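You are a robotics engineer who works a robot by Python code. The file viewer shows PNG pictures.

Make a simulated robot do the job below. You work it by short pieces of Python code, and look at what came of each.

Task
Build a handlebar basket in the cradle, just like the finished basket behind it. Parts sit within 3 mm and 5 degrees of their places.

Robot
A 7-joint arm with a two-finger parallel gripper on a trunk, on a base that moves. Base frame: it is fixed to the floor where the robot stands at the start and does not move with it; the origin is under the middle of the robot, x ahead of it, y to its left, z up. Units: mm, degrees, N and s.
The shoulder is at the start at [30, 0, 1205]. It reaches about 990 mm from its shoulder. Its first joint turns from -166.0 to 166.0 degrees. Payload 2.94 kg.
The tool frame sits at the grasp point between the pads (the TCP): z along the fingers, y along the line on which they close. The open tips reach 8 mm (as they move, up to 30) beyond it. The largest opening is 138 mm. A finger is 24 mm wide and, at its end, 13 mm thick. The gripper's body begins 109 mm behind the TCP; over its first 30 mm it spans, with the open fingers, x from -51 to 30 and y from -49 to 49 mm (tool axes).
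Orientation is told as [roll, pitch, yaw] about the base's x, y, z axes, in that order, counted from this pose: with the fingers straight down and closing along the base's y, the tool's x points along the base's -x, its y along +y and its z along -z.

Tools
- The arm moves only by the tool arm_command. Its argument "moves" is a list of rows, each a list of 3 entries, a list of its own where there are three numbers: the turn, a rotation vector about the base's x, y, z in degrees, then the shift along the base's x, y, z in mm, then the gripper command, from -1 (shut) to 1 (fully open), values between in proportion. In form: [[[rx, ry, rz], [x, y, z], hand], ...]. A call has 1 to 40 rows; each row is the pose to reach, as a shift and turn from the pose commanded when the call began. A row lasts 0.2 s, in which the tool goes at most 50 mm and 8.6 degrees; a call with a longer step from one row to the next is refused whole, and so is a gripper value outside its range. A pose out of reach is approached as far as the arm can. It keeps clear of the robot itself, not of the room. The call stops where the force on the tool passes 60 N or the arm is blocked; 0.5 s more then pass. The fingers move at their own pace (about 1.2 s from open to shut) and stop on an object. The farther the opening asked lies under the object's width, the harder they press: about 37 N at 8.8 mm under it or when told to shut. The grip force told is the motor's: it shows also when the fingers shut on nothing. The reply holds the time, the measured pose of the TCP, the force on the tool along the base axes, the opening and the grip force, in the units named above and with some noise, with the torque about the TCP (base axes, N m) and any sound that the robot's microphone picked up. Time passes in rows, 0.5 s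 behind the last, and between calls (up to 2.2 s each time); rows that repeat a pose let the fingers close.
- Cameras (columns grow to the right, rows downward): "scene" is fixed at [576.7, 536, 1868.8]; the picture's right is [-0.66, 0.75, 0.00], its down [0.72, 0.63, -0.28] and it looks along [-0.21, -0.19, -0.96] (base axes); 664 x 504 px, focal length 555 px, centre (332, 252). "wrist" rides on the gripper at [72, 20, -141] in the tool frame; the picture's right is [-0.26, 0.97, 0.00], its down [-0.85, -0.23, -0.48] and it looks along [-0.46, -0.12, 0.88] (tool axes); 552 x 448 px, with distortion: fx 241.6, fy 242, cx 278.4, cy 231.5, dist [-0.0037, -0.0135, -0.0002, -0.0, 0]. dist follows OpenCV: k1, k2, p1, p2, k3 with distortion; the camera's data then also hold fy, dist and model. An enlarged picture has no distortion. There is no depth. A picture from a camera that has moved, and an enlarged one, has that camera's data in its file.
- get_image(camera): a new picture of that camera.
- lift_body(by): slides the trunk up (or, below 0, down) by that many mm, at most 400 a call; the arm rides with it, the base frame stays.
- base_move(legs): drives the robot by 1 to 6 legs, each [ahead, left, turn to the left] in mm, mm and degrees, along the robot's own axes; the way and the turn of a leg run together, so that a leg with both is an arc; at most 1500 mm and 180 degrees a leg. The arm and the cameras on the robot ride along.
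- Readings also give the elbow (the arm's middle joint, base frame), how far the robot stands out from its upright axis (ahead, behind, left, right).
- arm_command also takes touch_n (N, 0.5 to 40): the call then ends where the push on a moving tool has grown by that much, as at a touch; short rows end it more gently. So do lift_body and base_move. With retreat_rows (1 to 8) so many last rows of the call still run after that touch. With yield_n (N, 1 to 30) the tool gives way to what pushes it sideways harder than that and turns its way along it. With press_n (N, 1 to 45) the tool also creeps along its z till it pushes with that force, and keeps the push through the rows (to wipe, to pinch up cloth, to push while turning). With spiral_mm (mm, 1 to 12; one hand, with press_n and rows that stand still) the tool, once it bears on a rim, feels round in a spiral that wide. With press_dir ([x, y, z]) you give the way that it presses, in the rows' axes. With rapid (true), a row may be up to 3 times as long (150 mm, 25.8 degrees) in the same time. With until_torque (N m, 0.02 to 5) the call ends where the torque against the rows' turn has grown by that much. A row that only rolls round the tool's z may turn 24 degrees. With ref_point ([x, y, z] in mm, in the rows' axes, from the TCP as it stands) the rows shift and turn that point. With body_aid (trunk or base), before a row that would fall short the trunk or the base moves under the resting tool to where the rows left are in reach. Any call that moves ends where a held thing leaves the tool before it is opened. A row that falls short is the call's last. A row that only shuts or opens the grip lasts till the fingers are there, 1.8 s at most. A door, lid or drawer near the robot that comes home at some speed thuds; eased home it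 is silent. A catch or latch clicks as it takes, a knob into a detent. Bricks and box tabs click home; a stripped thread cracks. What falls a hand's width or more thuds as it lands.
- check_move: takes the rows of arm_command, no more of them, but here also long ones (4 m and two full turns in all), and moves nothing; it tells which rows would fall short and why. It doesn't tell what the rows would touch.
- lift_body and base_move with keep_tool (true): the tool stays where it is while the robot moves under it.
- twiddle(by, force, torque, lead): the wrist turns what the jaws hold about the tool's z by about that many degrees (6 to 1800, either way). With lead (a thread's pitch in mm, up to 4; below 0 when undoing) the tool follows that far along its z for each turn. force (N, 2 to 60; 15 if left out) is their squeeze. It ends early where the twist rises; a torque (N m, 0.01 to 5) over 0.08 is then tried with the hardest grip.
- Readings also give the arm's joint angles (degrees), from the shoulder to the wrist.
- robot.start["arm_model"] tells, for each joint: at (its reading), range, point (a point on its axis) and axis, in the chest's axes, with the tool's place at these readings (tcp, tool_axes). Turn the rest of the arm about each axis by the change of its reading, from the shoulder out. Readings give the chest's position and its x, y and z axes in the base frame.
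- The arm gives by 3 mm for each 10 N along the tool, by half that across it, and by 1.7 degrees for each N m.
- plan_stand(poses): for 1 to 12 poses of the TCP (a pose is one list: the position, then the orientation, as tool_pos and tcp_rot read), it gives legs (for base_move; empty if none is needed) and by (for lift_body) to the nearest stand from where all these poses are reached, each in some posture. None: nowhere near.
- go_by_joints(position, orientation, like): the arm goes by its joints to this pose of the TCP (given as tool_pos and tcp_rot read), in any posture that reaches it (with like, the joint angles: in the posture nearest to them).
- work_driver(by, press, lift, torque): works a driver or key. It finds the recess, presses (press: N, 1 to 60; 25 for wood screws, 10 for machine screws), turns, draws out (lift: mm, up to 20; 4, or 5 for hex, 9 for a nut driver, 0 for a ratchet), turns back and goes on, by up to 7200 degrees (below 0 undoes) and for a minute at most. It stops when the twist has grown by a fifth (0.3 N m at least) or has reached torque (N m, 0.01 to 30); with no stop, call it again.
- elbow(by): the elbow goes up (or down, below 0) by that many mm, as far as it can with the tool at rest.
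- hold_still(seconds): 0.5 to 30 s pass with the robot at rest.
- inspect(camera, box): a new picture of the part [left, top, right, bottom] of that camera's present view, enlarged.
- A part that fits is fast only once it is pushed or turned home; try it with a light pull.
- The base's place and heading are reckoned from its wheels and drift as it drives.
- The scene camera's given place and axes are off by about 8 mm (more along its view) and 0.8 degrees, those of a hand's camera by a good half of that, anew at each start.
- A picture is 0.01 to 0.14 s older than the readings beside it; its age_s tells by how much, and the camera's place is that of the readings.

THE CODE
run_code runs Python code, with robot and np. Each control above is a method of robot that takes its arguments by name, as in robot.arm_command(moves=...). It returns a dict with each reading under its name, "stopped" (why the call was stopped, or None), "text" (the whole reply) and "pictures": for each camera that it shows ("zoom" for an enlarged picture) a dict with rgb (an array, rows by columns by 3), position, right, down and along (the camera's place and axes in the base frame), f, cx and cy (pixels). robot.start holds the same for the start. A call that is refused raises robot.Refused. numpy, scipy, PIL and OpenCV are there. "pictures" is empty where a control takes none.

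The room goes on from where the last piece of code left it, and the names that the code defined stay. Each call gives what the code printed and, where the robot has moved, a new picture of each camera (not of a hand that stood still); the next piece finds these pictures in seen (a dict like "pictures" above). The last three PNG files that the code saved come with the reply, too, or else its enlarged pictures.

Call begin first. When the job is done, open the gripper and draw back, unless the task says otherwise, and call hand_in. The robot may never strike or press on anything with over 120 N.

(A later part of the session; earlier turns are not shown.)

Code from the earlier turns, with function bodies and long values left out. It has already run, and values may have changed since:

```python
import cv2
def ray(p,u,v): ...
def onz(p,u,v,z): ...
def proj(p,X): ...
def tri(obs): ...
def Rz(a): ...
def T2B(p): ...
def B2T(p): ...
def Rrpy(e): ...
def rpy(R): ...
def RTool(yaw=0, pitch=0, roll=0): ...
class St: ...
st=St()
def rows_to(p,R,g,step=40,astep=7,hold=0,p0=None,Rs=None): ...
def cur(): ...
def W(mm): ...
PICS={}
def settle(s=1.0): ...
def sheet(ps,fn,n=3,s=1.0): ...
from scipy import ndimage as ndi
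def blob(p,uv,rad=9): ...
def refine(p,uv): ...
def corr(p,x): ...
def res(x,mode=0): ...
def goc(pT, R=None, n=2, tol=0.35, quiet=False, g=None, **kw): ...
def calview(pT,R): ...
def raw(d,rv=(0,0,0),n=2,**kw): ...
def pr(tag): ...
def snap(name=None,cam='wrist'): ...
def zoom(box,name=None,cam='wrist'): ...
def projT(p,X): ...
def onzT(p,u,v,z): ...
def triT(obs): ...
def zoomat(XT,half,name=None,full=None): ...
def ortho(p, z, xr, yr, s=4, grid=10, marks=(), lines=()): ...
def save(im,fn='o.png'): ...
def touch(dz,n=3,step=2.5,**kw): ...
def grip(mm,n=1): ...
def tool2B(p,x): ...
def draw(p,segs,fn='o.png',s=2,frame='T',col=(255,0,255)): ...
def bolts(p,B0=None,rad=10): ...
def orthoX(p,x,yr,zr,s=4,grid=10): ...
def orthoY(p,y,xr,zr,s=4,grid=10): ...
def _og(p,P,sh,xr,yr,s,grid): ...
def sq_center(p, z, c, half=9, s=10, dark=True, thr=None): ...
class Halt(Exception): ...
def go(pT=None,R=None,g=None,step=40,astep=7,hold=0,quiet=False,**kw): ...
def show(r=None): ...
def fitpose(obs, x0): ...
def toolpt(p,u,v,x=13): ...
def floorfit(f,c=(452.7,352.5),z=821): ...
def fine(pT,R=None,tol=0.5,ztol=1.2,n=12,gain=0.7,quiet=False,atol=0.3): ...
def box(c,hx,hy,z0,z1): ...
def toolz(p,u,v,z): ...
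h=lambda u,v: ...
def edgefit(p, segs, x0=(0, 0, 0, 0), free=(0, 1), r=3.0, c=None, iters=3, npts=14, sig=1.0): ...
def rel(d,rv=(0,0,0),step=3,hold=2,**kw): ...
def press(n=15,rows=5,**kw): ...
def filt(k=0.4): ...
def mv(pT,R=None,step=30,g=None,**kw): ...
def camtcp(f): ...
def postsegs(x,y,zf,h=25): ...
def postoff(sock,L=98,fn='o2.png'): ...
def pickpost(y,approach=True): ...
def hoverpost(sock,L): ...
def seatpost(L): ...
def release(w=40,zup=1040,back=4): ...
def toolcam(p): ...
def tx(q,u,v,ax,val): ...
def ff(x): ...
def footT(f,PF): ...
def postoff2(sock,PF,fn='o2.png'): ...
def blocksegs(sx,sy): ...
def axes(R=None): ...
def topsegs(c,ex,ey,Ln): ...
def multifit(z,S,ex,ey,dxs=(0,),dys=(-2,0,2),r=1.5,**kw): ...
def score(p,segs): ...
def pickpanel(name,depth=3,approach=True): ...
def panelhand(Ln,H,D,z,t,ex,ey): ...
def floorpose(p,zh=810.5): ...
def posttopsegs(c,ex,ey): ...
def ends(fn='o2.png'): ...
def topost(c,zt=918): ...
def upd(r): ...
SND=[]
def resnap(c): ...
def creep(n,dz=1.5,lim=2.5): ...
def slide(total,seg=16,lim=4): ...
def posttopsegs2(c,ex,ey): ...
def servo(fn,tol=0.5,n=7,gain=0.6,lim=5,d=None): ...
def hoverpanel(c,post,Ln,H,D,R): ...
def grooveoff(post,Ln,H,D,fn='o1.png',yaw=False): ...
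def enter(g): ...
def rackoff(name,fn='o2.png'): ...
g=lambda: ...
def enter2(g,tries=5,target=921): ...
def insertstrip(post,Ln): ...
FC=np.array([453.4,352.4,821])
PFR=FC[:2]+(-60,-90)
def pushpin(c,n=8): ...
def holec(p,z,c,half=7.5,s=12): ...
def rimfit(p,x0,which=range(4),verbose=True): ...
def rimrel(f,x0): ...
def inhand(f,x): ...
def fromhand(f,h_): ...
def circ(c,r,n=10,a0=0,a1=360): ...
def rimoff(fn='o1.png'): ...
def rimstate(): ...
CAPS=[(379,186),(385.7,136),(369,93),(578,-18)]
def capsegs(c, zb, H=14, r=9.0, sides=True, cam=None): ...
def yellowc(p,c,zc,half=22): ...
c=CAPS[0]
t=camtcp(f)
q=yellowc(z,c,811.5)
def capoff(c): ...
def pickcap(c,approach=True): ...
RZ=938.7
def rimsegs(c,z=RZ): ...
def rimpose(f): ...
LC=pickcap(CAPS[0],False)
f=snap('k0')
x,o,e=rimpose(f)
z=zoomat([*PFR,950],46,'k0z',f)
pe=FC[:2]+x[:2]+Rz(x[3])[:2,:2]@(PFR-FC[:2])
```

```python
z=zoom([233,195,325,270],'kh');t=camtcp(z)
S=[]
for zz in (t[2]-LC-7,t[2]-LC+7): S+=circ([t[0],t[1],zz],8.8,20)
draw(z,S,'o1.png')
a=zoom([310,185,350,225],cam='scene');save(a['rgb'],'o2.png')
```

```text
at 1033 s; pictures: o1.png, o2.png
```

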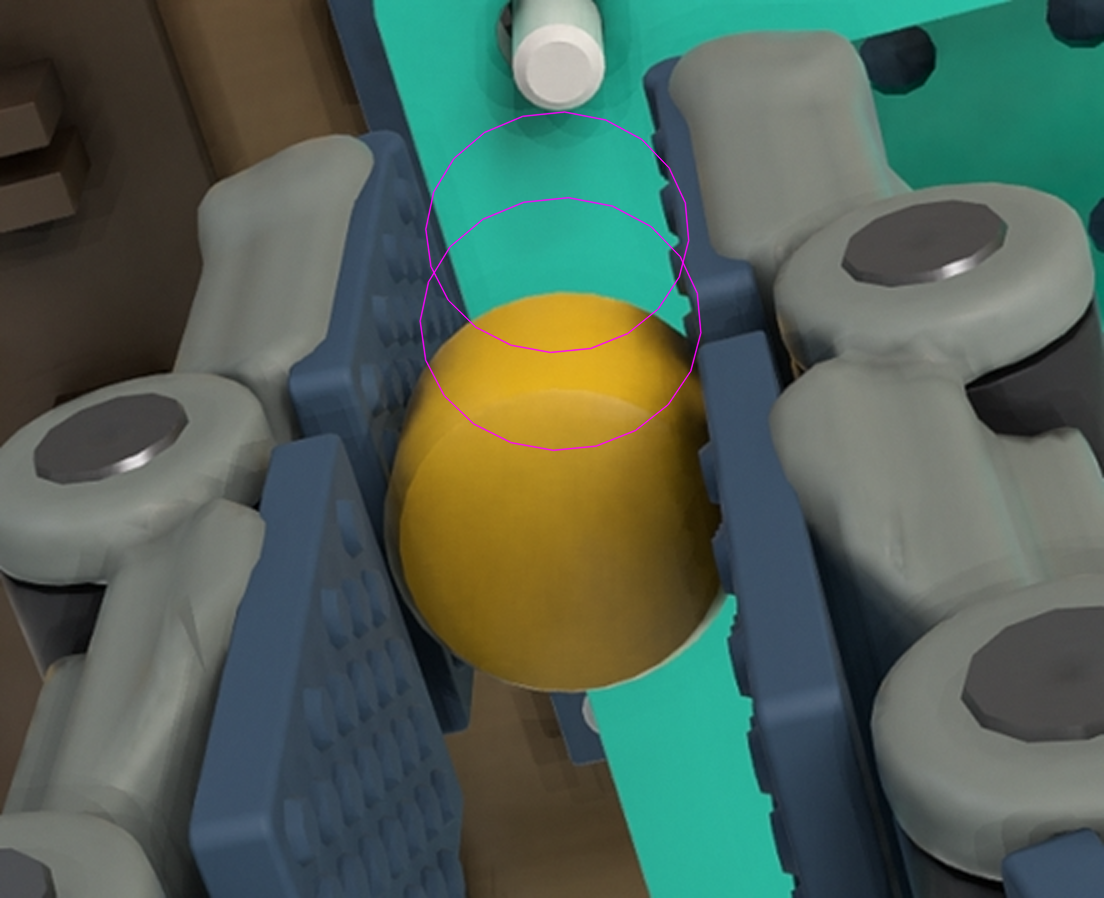

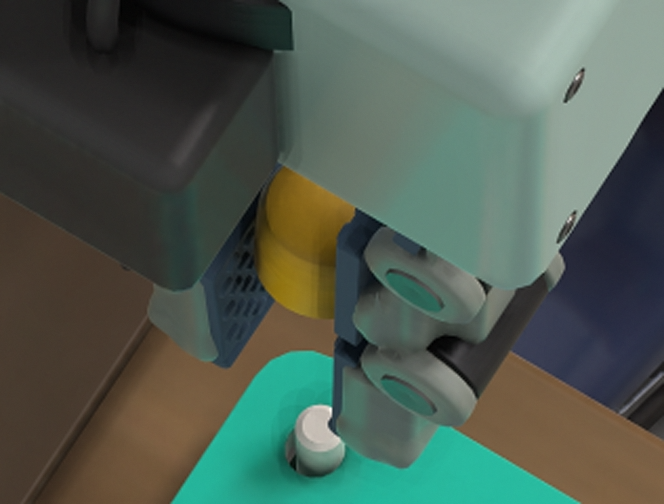

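```python
mv([390,170,1013]);mv([380,172,900]);mv([380,172,850],step=15)
r=rel([0,0,-20],step=2.5,hold=0,touch_n=3);show()
z=zoom([233,195,325,270],'kh2');t=camtcp(z)
S=[]
for zz in (t[2]+1-7,t[2]+1+7): S+=circ([t[0],t[1],zz],8.8,20)
draw(z,S,'o1.png')
```

```text
T [380.6 171.7 834.9] rpy [ 0.5  0.1 -0.2] F [ 1.  -0.2  1.2] Tq [-2.  0. -1.] w 16.4 gf 36.4 STOP stopped in row 8: the force on the tool changed by as much as was asked; the commanded pose now lies on the row's line, as far along as the tool got
at 1039 s; pictures: scene, wrist, o1.png
```

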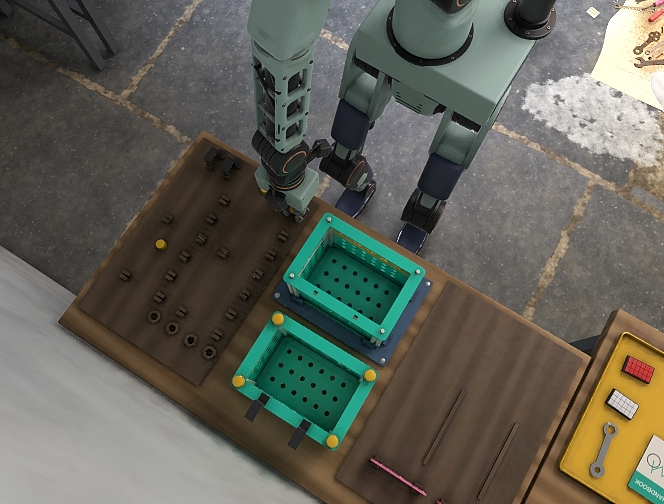

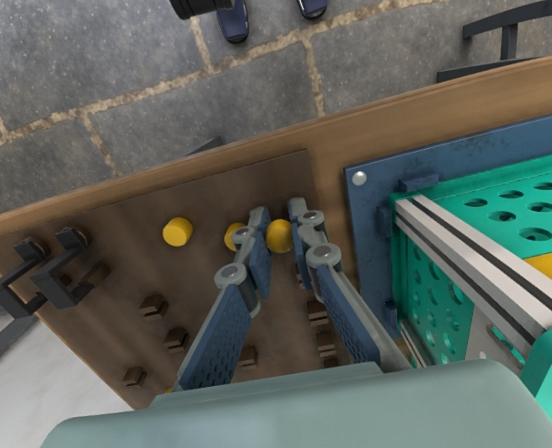

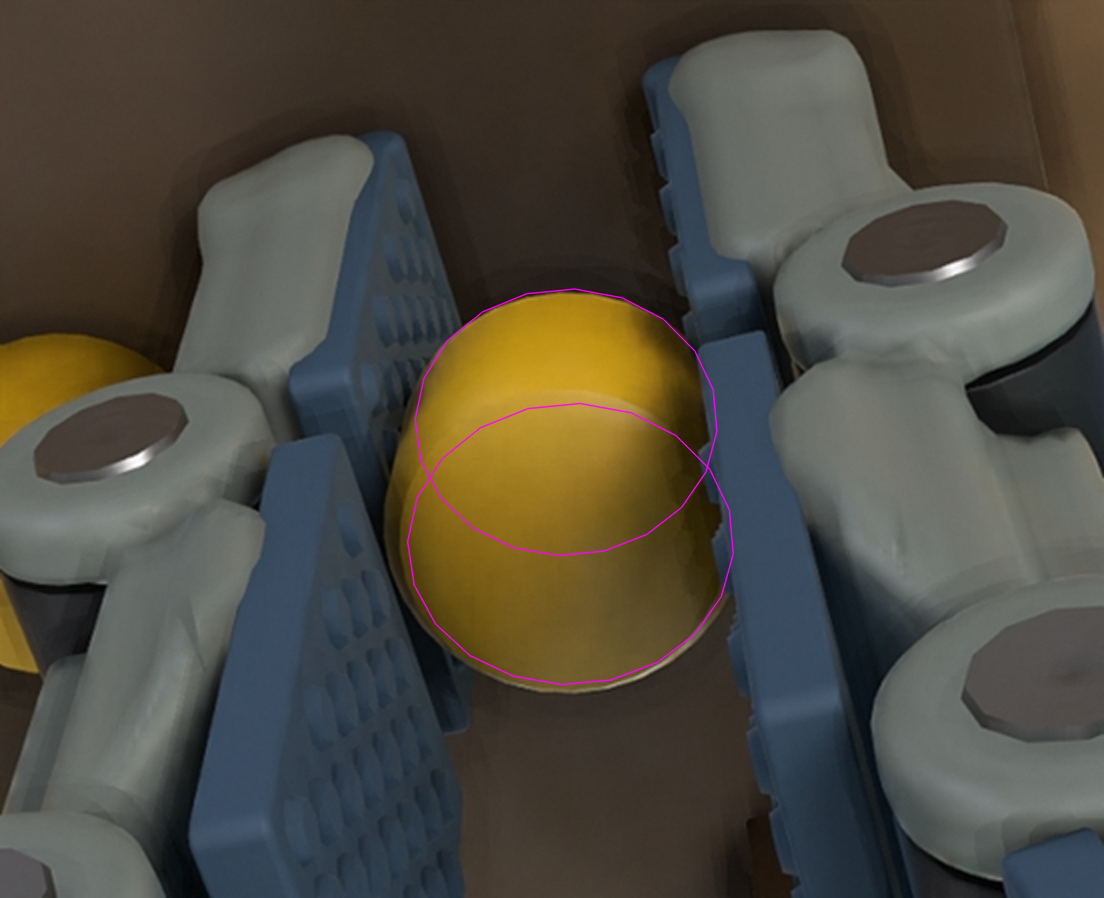

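```python
rel([0,0,1]);grip(22,3);settle(1);show()
z=zoom([233,175,325,250]);t=camtcp(z);print(yellowc(z,t[:2],811.5),t)
save(cv2.resize(z['rgb'],None,fx=2,fy=2,interpolation=cv2.INTER_CUBIC),'o1.png')
```

```text
T [380.5 171.2 834.8] rpy [ 0.6  0.1 -0.3] F [ 0.5 -0.2  0. ] Tq [-3. -0.  0.] w 22.6 gf 0.1 
[384.97 173.26  24.17  18.67] [379.39 171.76 836.  ]
at 1041 s; pictures: scene, wrist, o1.png
```

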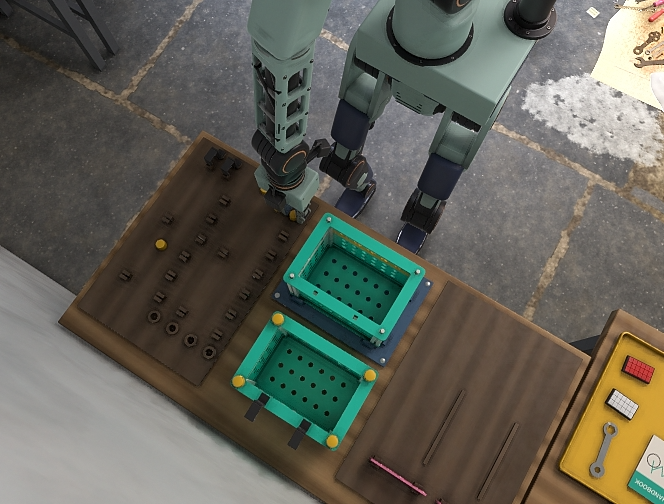

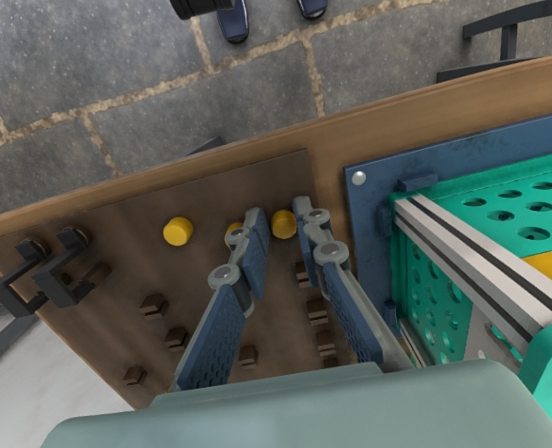

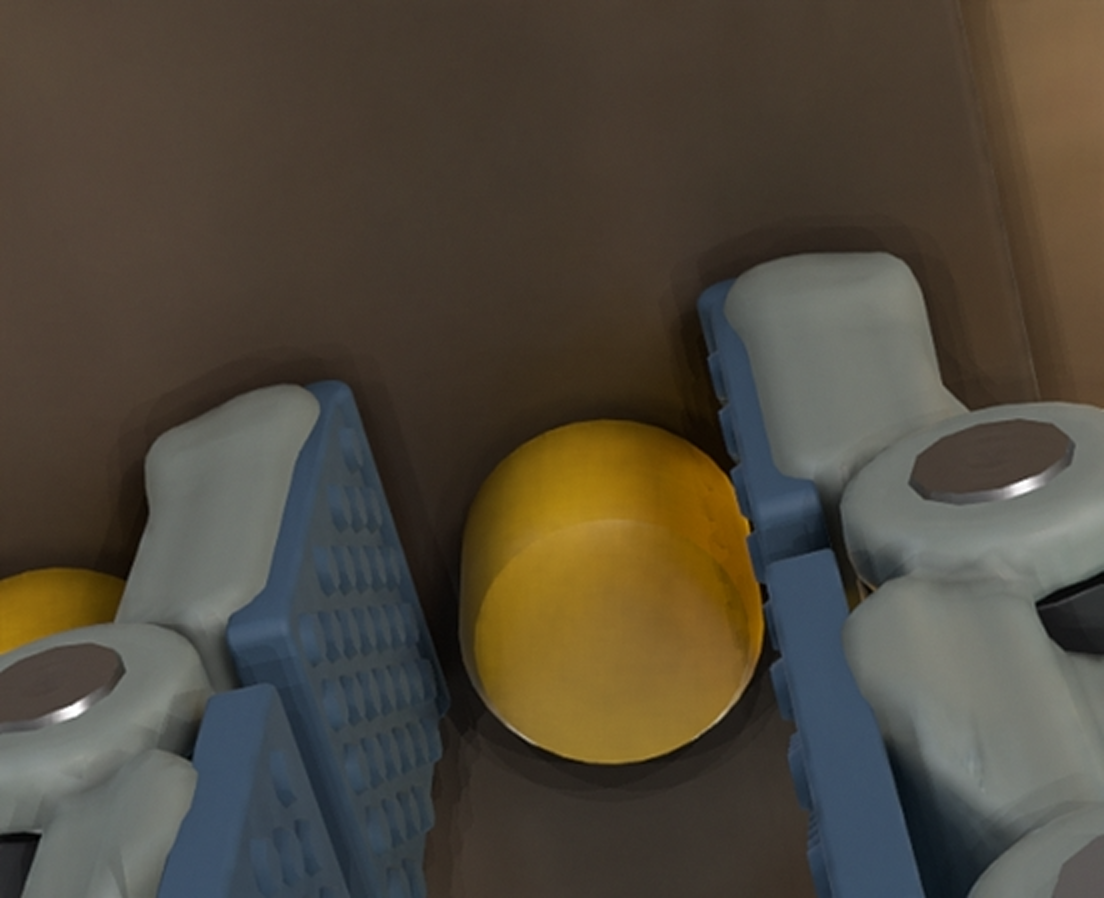

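```python
def capinhand(z=None):
    z=z or zoom([233,178,325,253]);t=camtcp(z);return yellowc(z,t[:2],t[2]-27.5)[:].copy()-[t[0],t[1],0,0]
grip(34);rel([5,1.3,3])
c=np.array([385,173.2])
for i in range(5):
    d=capoff(c)
    if abs(d[0])<1.0 and abs(d[1])<1.0: break
    rel([.6*d[0],.6*d[1],0])
print(capinhand())
grip(16.5,1);show();print(capinhand())
rel([0,0,4]);show();print(capinhand())
for i in range(4): settle(2);print(st.r['width'],st.r['gripper_force'],capinhand())
```

```text
cap [385.33 174.37  23.67  19.  ] d [0.49 1.29] z 838.5
cap [385.33 174.37  23.67  19.  ] d [0.67 0.91] z 838.6
[ 0.92  0.83 23.83 19.33]
T [385.4 174.8 837.9] rpy [ 0.5  0.1 -0.2] F [ 0.7 -0.5 -0.6] Tq [ 3.  1. -3.] w 18.5 gf 5.3 
[ 1.33  0.42 23.67 17.17]
T [386.9 173.9 843.2] rpy [ 0.6  0.1 -0.3] F [ 0.   0.1 -0.3] Tq [-0.  3.  0.] w 18.5 gf 5.7 
[ 1.17  0.67 23.67 17.  ]
18.5 5.8 [ 1.17  0.83 23.67 16.67]
18.5 5.4 [ 1.17  0.42 23.67 17.5 ]
18.5 5.1 [ 1.17  0.5  23.67 17.33]
18.5 5.6 [ 1.17  0.75 23.67 16.83]
at 1053 s; pictures: scene, wrist, 1494_zoom.png, 1496_zoom.png, 1498_zoom.png
```

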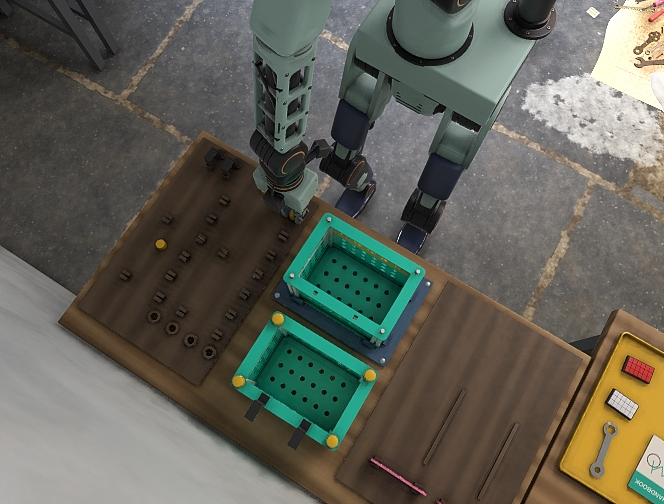

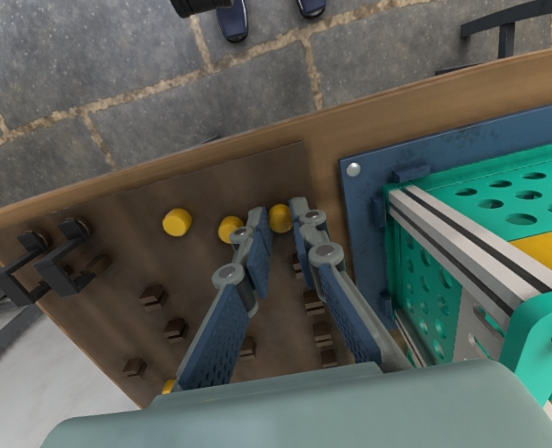

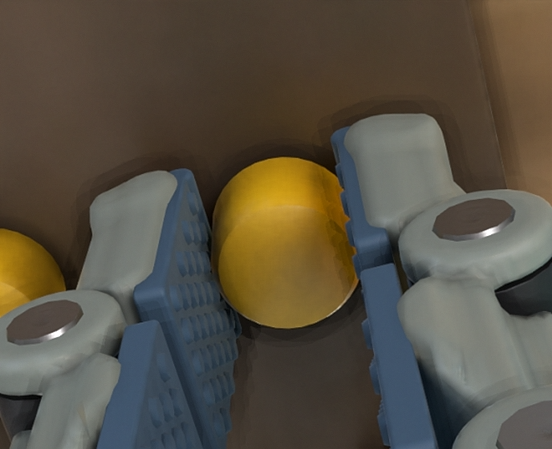

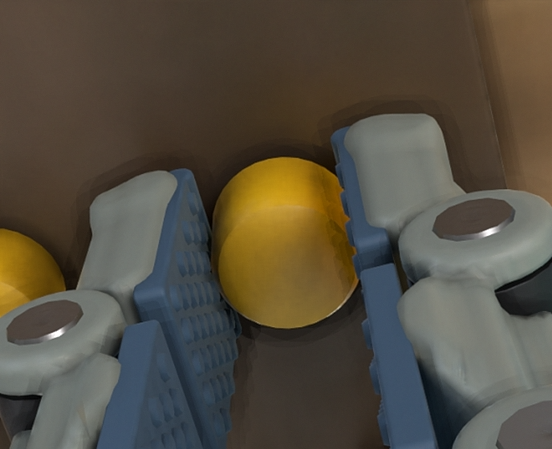

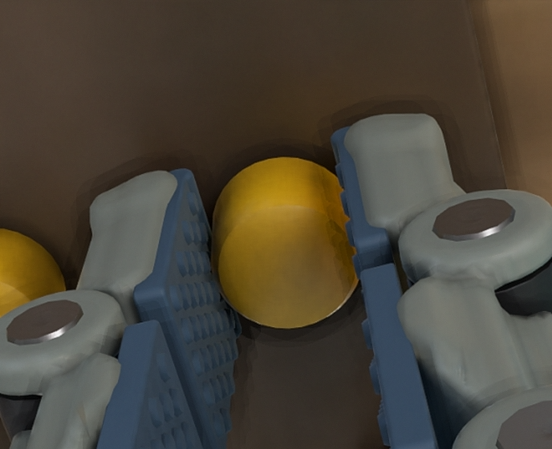

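```python
print(SND)
print(CAPS)
show()
```

```text
[(490.7, 'heard: snap'), (508.5, 'heard: snap'), (536.9, 'heard: pop'), (554.7, 'heard: pop'), (566.0, 'heard: snap'), (604.6, 'heard: pop'), (679.6, 'heard: pop'), (683.6, 'heard: pop'), (776.4, 'heard: snap'), (784.0, 'heard: pop'), (898.6, 'heard: snap'), (906.0, 'heard: snap'), (912.6, 'heard: snap'), (919.7, 'heard: snap'), (966.9, 'heard: pop, pop'), (973.8, 'heard: pop, snap, snap'), (984.5, 'heard: pop'), (991.4, 'heard: pop'), (998.7, 'heard: snap')]
[(379, 186), (385.7, 136), (369, 93), (578, -18)]
T [386.9 173.9 843.1] rpy [ 0.6  0.1 -0.3] F [-1.1 -0.2 -0.3] Tq [-1.  1.  1.] w 18.5 gf 5.6
at 1053 s; pictures: none, as the robot has not moved
```

```python
rel([0,0,15],step=4)
mv([cur()[0],cur()[1]-15,880],step=15)
mv([cur()[0],cur()[1],1020],step=20)
show()
print(capinhand())
mv([PFR[0],PFR[1],1020],step=20);show()
print(capinhand())
```

```text
T [ 386.7  158.6 1022. ] rpy [ 0.5  0.1 -0.2] F [ 1.3  0.1 -0.5] Tq [-0.  3.  0.] w 18.5 gf 4.6 
[ 1.08  0.17 23.83 16.  ]
T [ 395.1  262.5 1019.9] rpy [ 0.3  0.  -0.3] F [ 0.4 -0.2  0.6] Tq [ 1. -2. -2.] w 18.5 gf 5.1 
[ 0.91 -0.42 23.51 16.5 ]
at 1059 s; pictures: scene, wrist, 1503_zoom.png, 1505_zoom.png
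```

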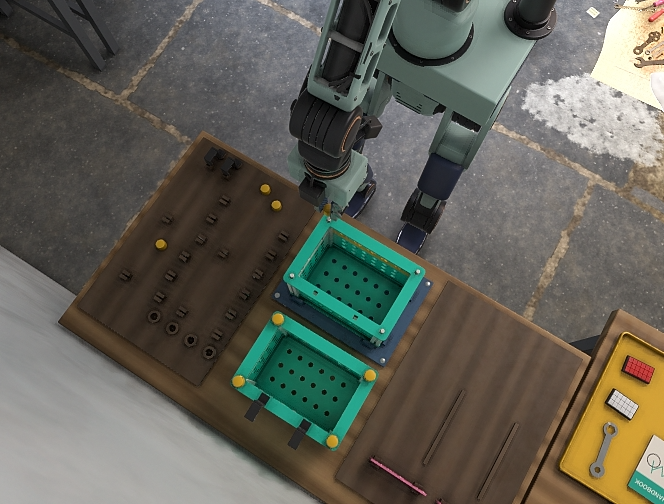

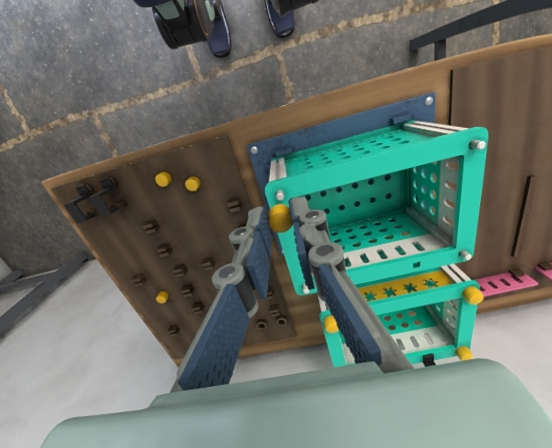

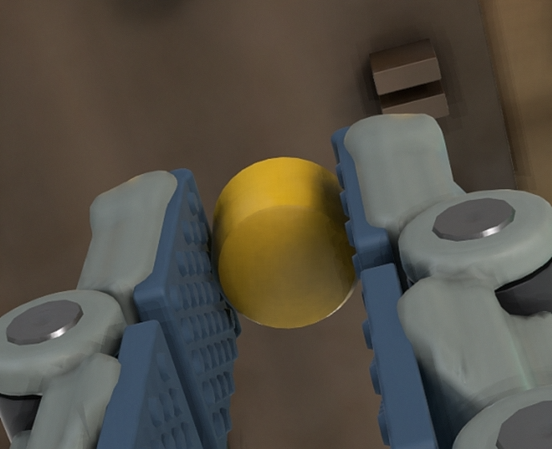

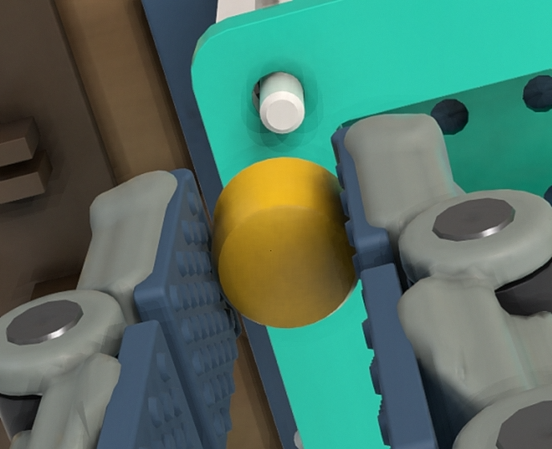

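```python
mv([PFR[0]-1,PFR[1],1012],step=10)
ZB=[233,170,325,245]
z=zoom(ZB,'c1a');t=camtcp(z);print(t)
def pinc(p,c,half=8,zp=947):
    im=ortho(p,zp,(c[0]-half,c[0]+half),(c[1]-half,c[1]+half),20,grid=0)
    return im
im=pinc(z,PFR);save(im,'pin.png') if False else None
from PIL import Image
Image.fromarray(im).save('pin.png')
im2=ortho(z,t[2]-20.5,(t[0]-16,t[0]+16),(t[1]-16,t[1]+16),15,grid=0);Image.fromarray(im2).save('cap.png')
Image.fromarray(z['rgb']).resize((1104,896)).save('z.png')
```

```text
[ 391.91  261.38 1010.04]
at 1060 s; pictures: scene, wrist, pin.png, cap.png, z.png
```

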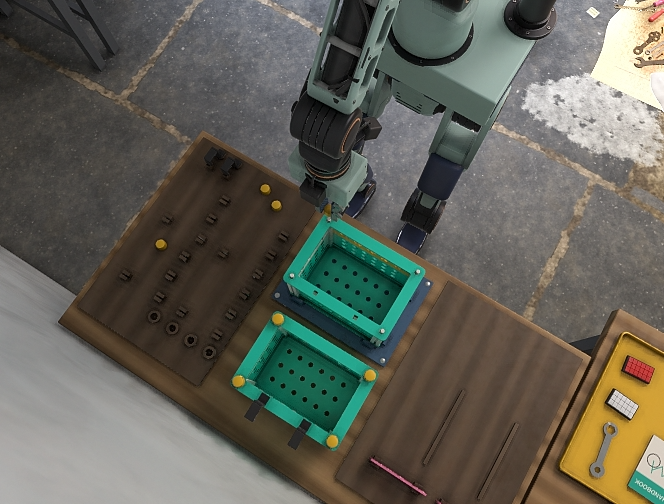

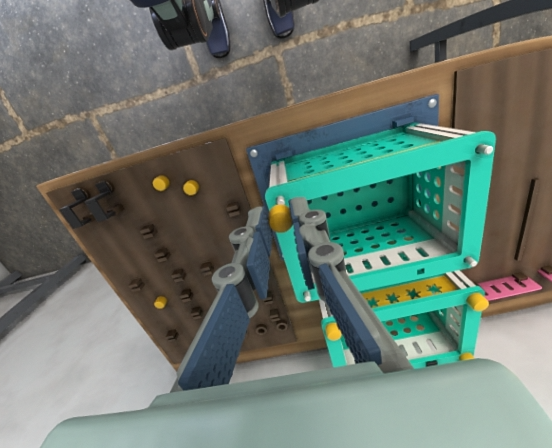

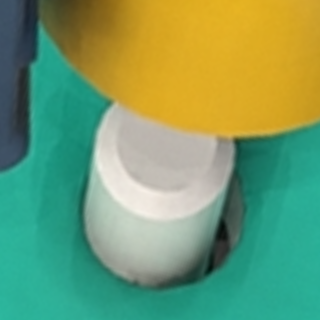

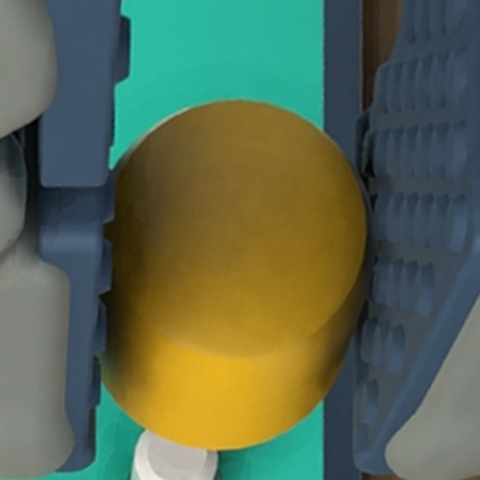

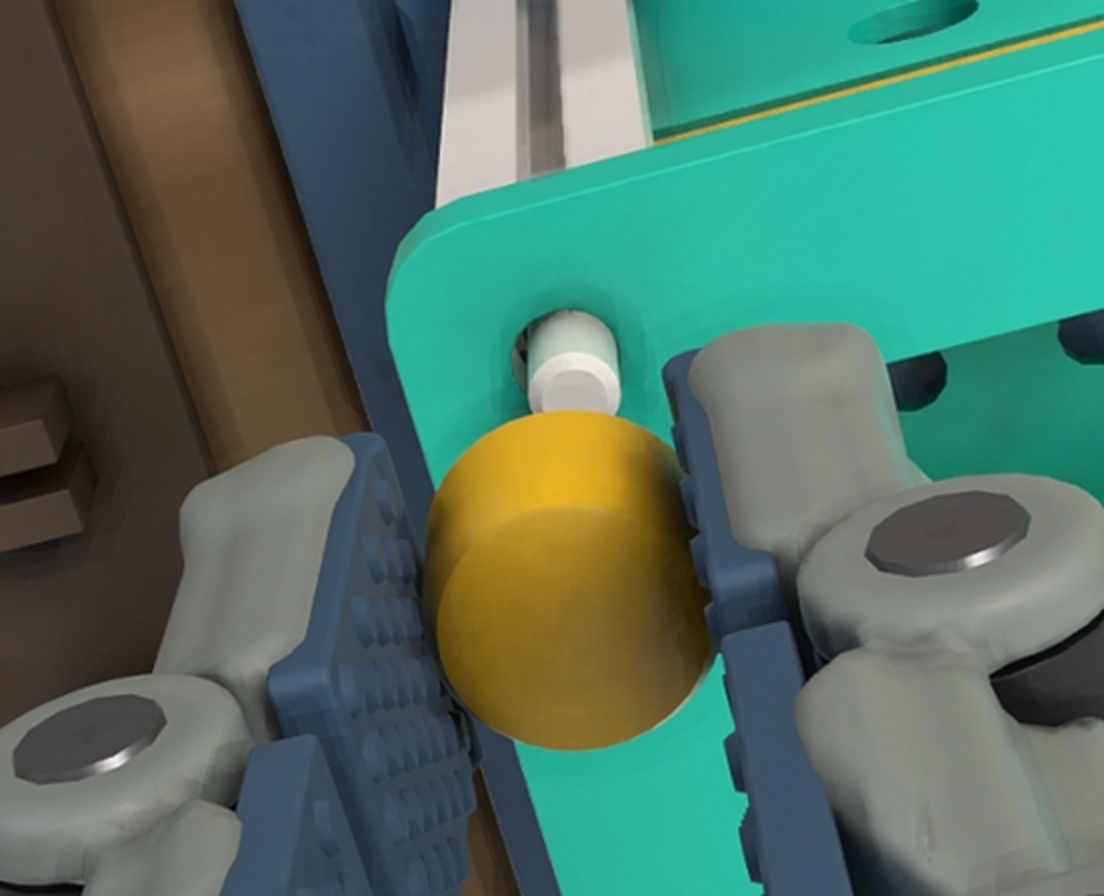

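```python
def pinfit(z,c):
    S=circ([c[0],c[1],947],2.5,12)+circ([c[0],c[1],945.95],3.55,12)
    best=None
    for dx in(-2,-1,0,1,2):
        for dy in(-2,-1,0,1,2):
            x,o,e=edgefit(z,S,x0=(dx,dy,0,0),free=(0,1),r=.5,npts=3,sig=1.0);sc=score(z,o)
            if best is None or sc>best[0]: best=(sc,x,o,e)
    return np.array(c[:2])+best[1][:2],best[2],best[3]
def capfit(z,lc=27.5):
    t=camtcp(z);ax=B2T(z['tR'][:,2])
    c=t+ax*(lc-7)
    S=circ(c,8.6,10,-70,70)+circ(c+[0,0,-14],9.5,10,120,240)
    best=None
    for dx in(-2,0,2):
        x,o,e=edgefit(z,S,x0=(dx,0,0,0),free=(0,1),r=1.5,npts=3,sig=1.0);sc=score(z,o)
        if best is None or sc>best[0]: best=(sc,x,o,e)
    return c[:2]+best[1][:2],best[2],best[3]
def rimpin(f,c):
    x,o,e=rimpose(f)
    return (Rz(x[3])[:2,:2]@(np.array(c[:2])-FC[:2])+FC[:2]+x[:2]),x,e
def high(c):
    f=snap();z=zoom(ZB);t=camtcp(z);tf=camtcp(f)
    p,o1,e1=pinfit(z,c);q,o2,e2=capfit(z);rp,x,e=rimpin(f,c)
    draw(z,o1+o2,'o.png')
    dz_rel=(FC[2]*0+x[2]) # rim height error as seen in this picture
    print('pin-tcp',(p-t[:2]).round(2),e1,'cap-tcp',(q-t[:2]).round(2),e2,'rimpin-tcp',(rp-tf[:2]).round(2),'rim',x.round(2),e,'tz',round(t[2],1),round(tf[2],1),'above rim',round(tf[2]-RZ-x[2],1))
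    return p-t[:2],q-t[:2],rp-tf[:2],t[2],tf[2]-RZ-x[2]
rel([1.5,0.5,8])
H=[high(PFR) for i in range(3)]
```

```text
pin-tcp [1.33 1.28] (0.21, 0.93) cap-tcp [1.1  0.41] (0.47, 0.98) rimpin-tcp [-0.54  0.09] rim [-1.37 -0.96  1.17  0.14] (0.28, 0.92) tz 1020.1 1020.1 above rim 80.3
pin-tcp [1.33 1.28] (0.25, 0.92) cap-tcp [1.09 0.41] (0.48, 0.98) rimpin-tcp [-0.61  0.1 ] rim [-1.38 -0.99  1.23  0.1 ] (0.26, 0.93) tz 1020.1 1020.1 above rim 80.2
pin-tcp [1.34 1.28] (0.26, 0.92) cap-tcp [1.11 0.42] (0.5, 0.98) rimpin-tcp [-0.61  0.09] rim [-1.4  -0.97  1.22  0.12] (0.24, 0.92) tz 1020.1 1020.1 above rim 80.2
at 1061 s; pictures: scene, wrist, o.png
```

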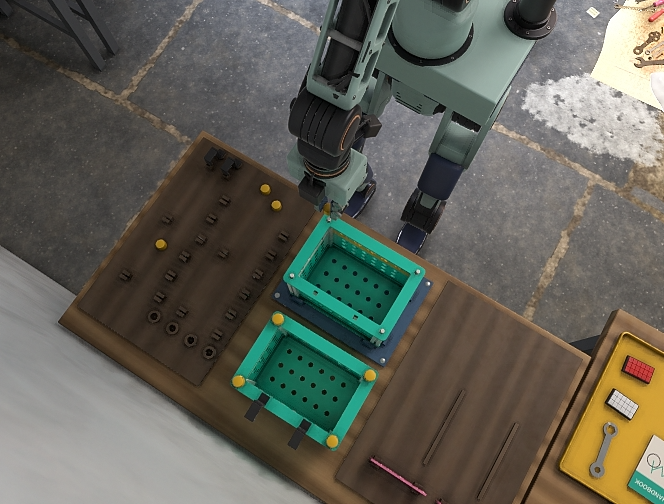

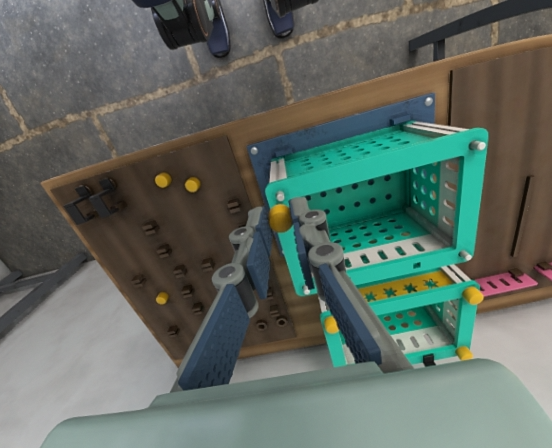

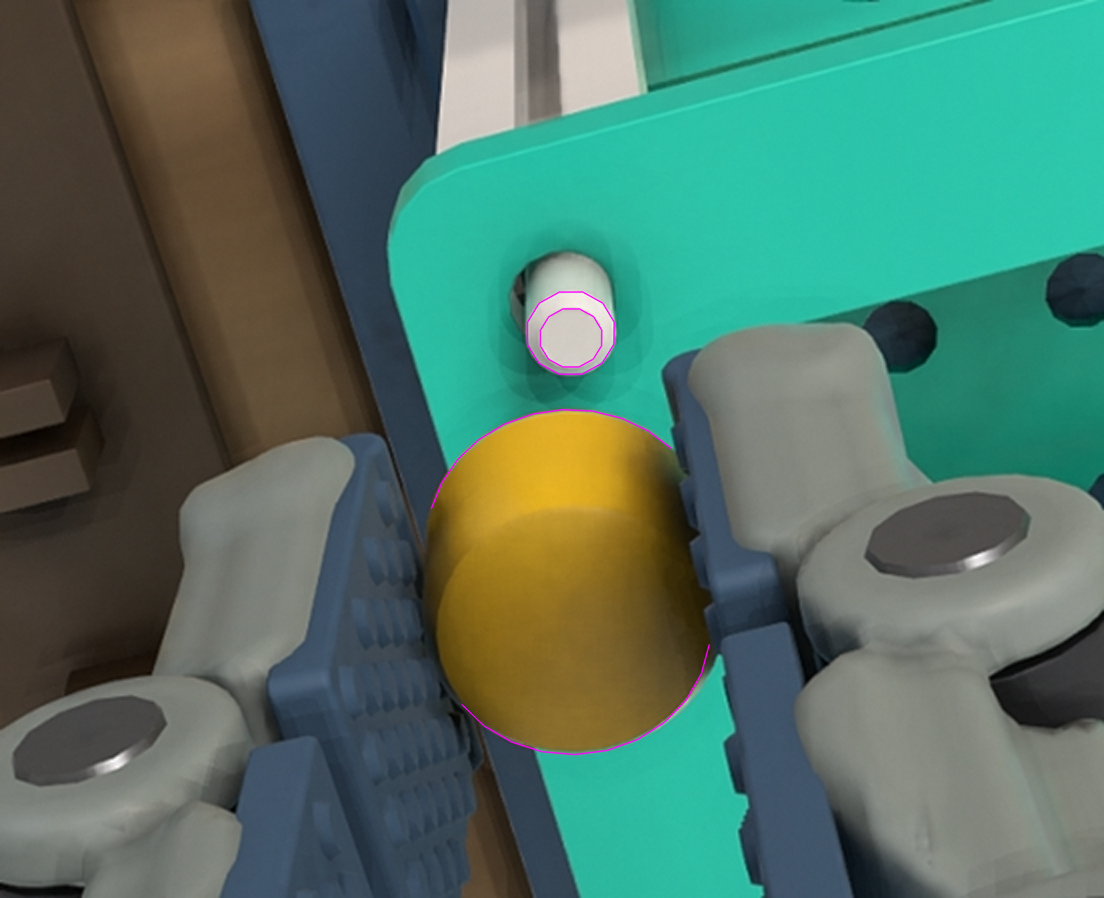

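```python
def biasof(Hh):
    p,q,rp,tz,ab=Hh
    dz=tz-RZ-ab  # rim seems higher by dz
    p=p+np.array([-77.9,18.8])/(tz+142.6-947)*dz
    return p-rp,q
bias,capq=biasof(H[-1]);print(bias,capq)
rel([-0.2,1.0,-33],step=6)
def lowoff(c):
    f=snap();tf=camtcp(f);rp,x,e=rimpin(f,c)
    d=rp-tf[:2]+bias*0.95-capq
    st.ab=tf[2]-RZ-x[2]
    print('d',d.round(2),'above rim %.1f'%st.ab,e,'T',B2T(st.p).round(1))
    return d
print(servo(lambda:lowoff(PFR),tol=0.45));show()
z=zoom(ZB)
```

```text
[1.51 1.29] [1.11 0.42]
d [-0.85 -2.17] above rim 47.5 (0.28, 0.94) T [393.1 263.9 985.9]
d [ 0.09 -0.47] above rim 47.0 (0.29, 0.98) T [391.4 263.4 985.7]
d [-0.12 -0.45] above rim 47.0 (0.3, 0.96) T [391.4 263.5 985.7]
d [0.47 0.94] above rim 46.1 (0.31, 0.97) T [391.1 262.6 984.9]
d [0.17 0.22] above rim 46.2 (0.3, 0.96) T [393.3 262.  984.7]
True
T [393.3 262.  984.7] rpy [ 0.5  0.  -0.2] F [-0.3  0.2  0.1] Tq [-2.  2.  2.] w 18.5 gf 4.8
at 1065 s; pictures: scene, wrist, 1528_zoom.png
```

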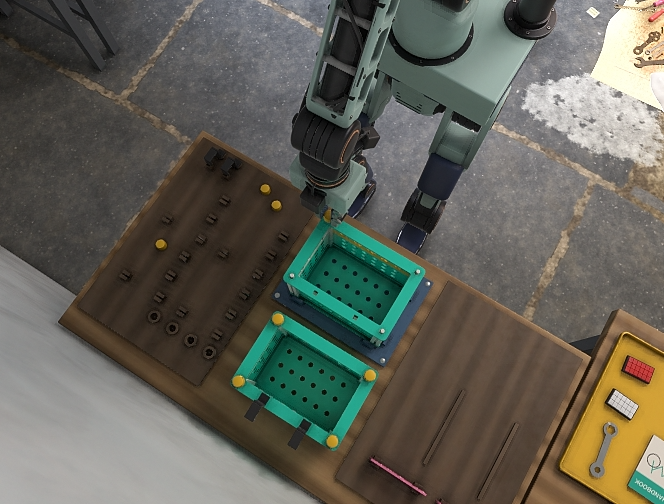

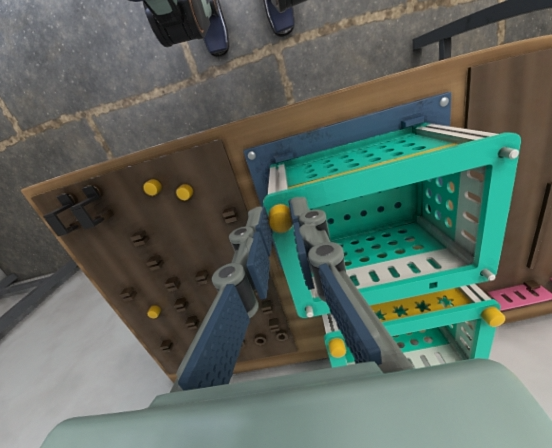

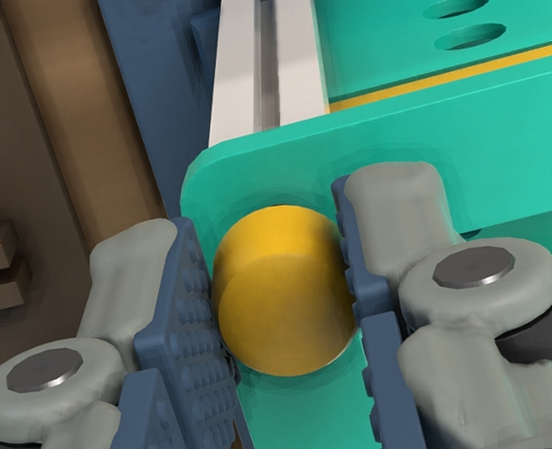

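```python
ok=creep(9,1.5,2.0);show();lowoff(PFR)
z=zoom(ZB);q,o,e=capfit(z);print(q-camtcp(z)[:2],e)
```

```text
983.1 F [0.27 0.44 0.08] Tq [1. 1. 1.] yaw -0.2 
983.1 F [ 0.16 -0.03  0.19] Tq [ 3. -2.  0.] yaw -0.2 
981.5 F [-0.2  -0.32 -0.18] Tq [ 4. -3.  3.] yaw -0.2 
979.8 F [0.2  0.03 0.2 ] Tq [ 3. -2.  3.] yaw -0.2 
978.6 F [-0.46 -0.38  0.01] Tq [-1.  1.  3.] yaw -0.2 
977.1 F [ 0.   -0.1   0.07] Tq [2. 5. 0.] yaw -0.2 
976.4 F [ 0.13 -0.02  0.28] Tq [-2. -3. -2.] yaw -0.2 
974.9 F [ 0.01  0.1  -0.17] Tq [0. 2. 0.] yaw -0.2 
972.6 F [-0.18  0.04 -0.12] Tq [-0.  3.  1.] yaw -0.2 
T [392.7 262.6 972.6] rpy [ 0.6  0.  -0.2] F [-0.1  0.2 -0.4] Tq [-0.  3.  1.] w 18.5 gf 5.2 
d [-0.42 -0.75] above rim 34.0 (0.31, 0.98) T [392.7 262.6 972.6]
[ 1.12 -0.09] (0.42, 1.0)
at 1076 s; pictures: scene, wrist, 1540_zoom.png
```

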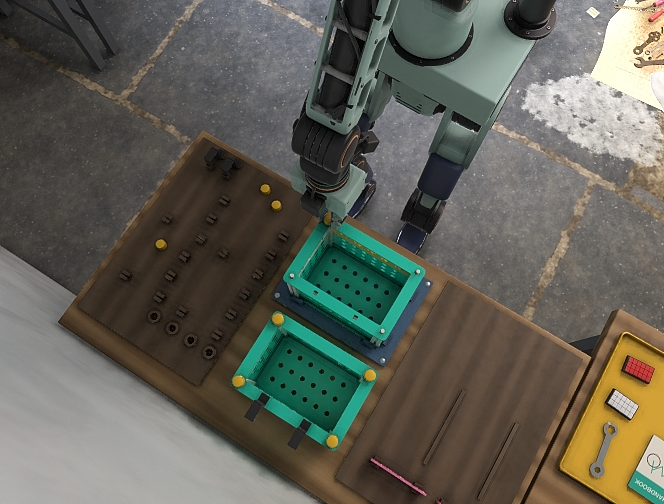

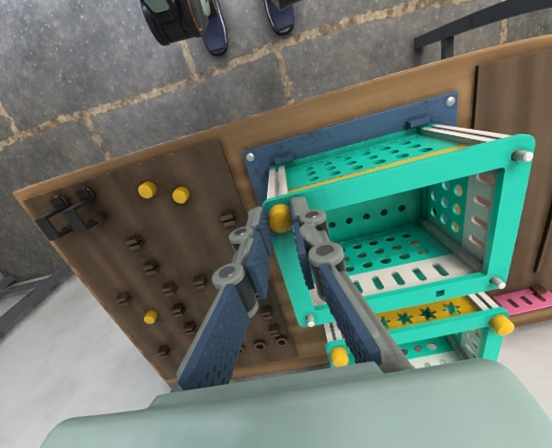

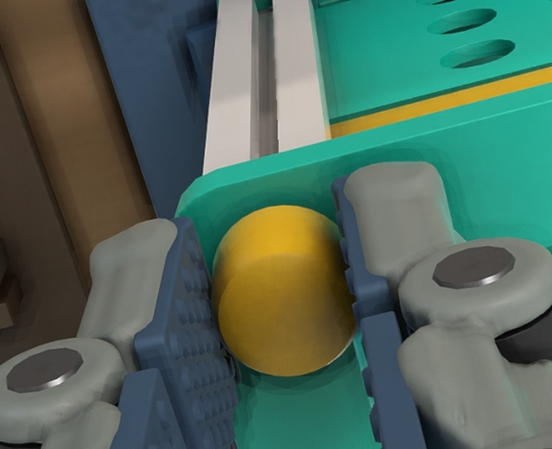

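```python
ok=creep(4,1.0,3.0);show();lowoff(PFR)
z=zoom(ZB);q,o,e=capfit(z);print(q-camtcp(z)[:2],e)
```

```text
970.4 F [-0.02 -0.07  0.3 ] Tq [ 2. -0.  4.] yaw -0.2 
969.9 F [ 0.1  -0.13  0.32] Tq [ 1. -0. -1.] yaw -0.2 
969.3 F [-0.05  0.02 -0.45] Tq [0. 0. 4.] yaw -0.2 
  ## t=1080.6 heard: snap, snap
969.2 F [-1.11 -0.52  2.9 ] Tq [-1.  5. -2.] yaw -0.2 STOP
T [393.6 262.8 969.2] rpy [ 0.5  0.  -0.2] F [-1.1 -0.5  2.9] Tq [-1.  5. -2.] w 18.5 gf 4.6 STOP stopped in row 3: the force on the tool changed by as much as was asked; the commanded pose now lies on the row's line, as far along as the tool got
    ['heard: snap, snap']
d [-0.68  0.22] above rim 30.6 (0.39, 0.97) T [393.6 262.8 969.2]
[1.35 0.38] (0.39, 1.0)
at 1081 s; pictures: scene, wrist, 1547_zoom.png
```

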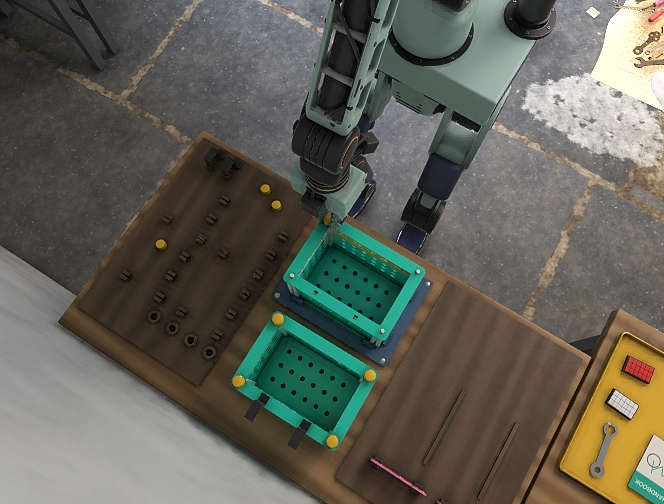

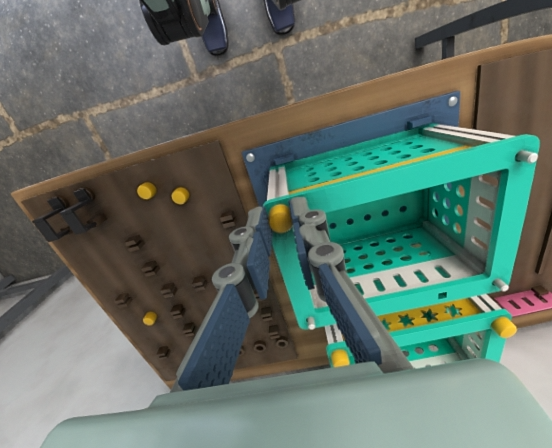

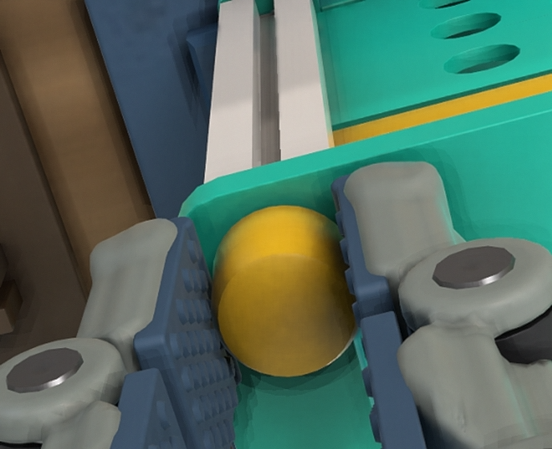

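```python
grip(34);show();st.cp=st.p.copy()
rel([0,0,25],step=4);mv([cur()[0],cur()[1],1020],step=15);show()
z=zoom(ZB)
def net():
    s=sum(l.count('snap') for t,l in SND);p=sum(l.count('pop') for t,l in SND);return s-p
print('net',net())
```

```text
T [393.6 262.8 969.2] rpy [ 0.5  0.  -0.2] F [ 0.  -1.1 -0.1] Tq [-1.  0.  1.] w 33.4 gf 0.0 
T [ 394.1  262.5 1019.2] rpy [ 0.5 -0.1 -0.3] F [-0.3 -0.   1. ] Tq [-2. -4.  0.] w 33.4 gf 0.0 
net 2
at 1084 s; pictures: scene, wrist, 1552_zoom.png
```

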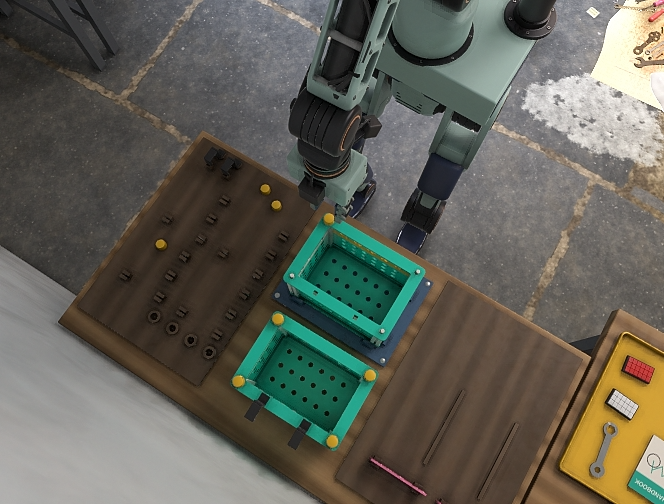

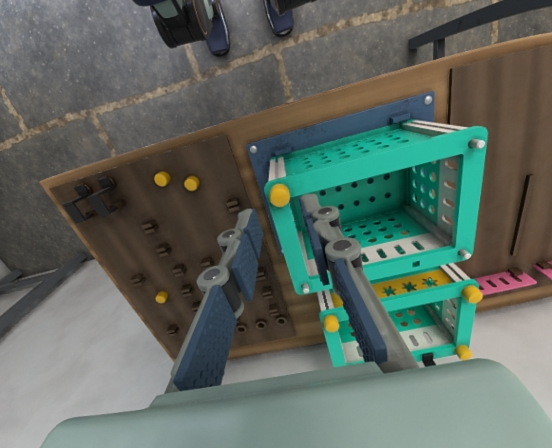

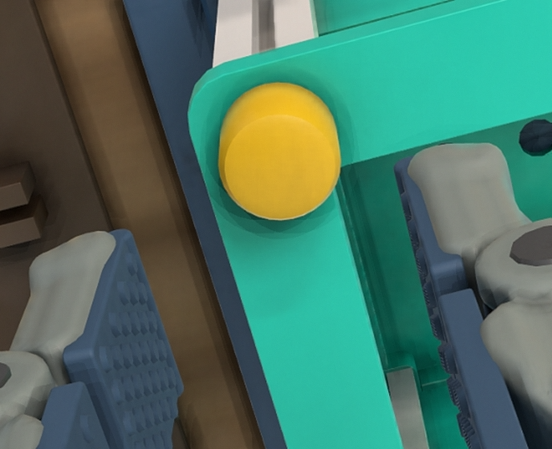

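```python
def pickcap(c,approach=True):
    if approach:
        grip(36);mv([cur()[0],cur()[1],1020],RTool(0));mv([c[0],c[1],1020],RTool(0));mv([c[0],c[1],900]);mv([c[0],c[1],862],step=10)
    d=capoff(c);assert np.linalg.norm(d)<8;c=st.t[:2]+d
    rel([d[0],d[1],0]);r=rel([0,0,-34],step=2.5,hold=0,touch_n=3);show();assert r['stopped'] and B2T(st.p)[2]<839
    rel([0,0,3.5]);zs=[]
    for i in range(5):
        d=capoff(c);zs+=[st.t[2],B2T(st.p)[2]]
        if abs(d[0])<1.0 and abs(d[1])<1.0: break
        rel([.6*d[0],.6*d[1],0])
    grip(24,1);grip(16.5,1);show();assert 17<st.r['width']<21
    print('grip z',np.mean(zs))
    rel([0,0,15],step=4)
    z=zoom(ZB);q,o,e=capfit(z,24.5);print(q-camtcp(z)[:2],e)
    mv([cur()[0],cur()[1],1020],step=25);show()
    z=zoom(ZB);q,o,e=capfit(z,24.5);print(q-camtcp(z)[:2],e)
    return np.mean(zs)
gz=pickcap(CAPS[1])
```

```text
cap [387.12 132.    22.83  19.67] d [ 2.25 -3.85] z 861.8
T [390.  131.2 836. ] rpy [ 0.6 -0.1 -0.2] F [ 0.3 -0.4  1.1] Tq [3. 0. 1.] w 35.8 gf 0.1 STOP stopped in row 13: the force on the tool changed by as much as was asked; the commanded pose now lies on the row's line, as far along as the tool got
cap [387.53 132.33  23.5   19.  ] d [-2.12  0.98] z 837.9
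cap [386.53 133.    23.5   18.67] d [-1.06  0.68] z 837.0
cap [388.37 132.5   23.83  18.67] d [1.37 0.08] z 838.6
cap [388.37 132.58  23.83  18.5 ] d [1.37 0.16] z 838.6
cap [387.78 132.42  23.67  18.83] d [0.44 0.72] z 838.4
T [387.2 131.9 837.8] rpy [ 0.7 -0.1 -0.3] F [ 0.6 -1.1 -0.4] Tq [-1.  0.  1.] w 18.5 gf 6.7 
grip z 838.2971693659772
[-0.64  0.63] (0.53, 1.0)
T [ 388.   133.6 1019.7] rpy [ 0.5  0.  -0.2] F [-0.  -0.2 -0.3] Tq [-0. -2. -1.] w 18.5 gf 6.4 
[-0.15  0.84] (0.57, 0.97)
at 1101 s; pictures: scene, wrist, 1577_zoom.png, 1581_zoom.png, 1583_zoom.png
```

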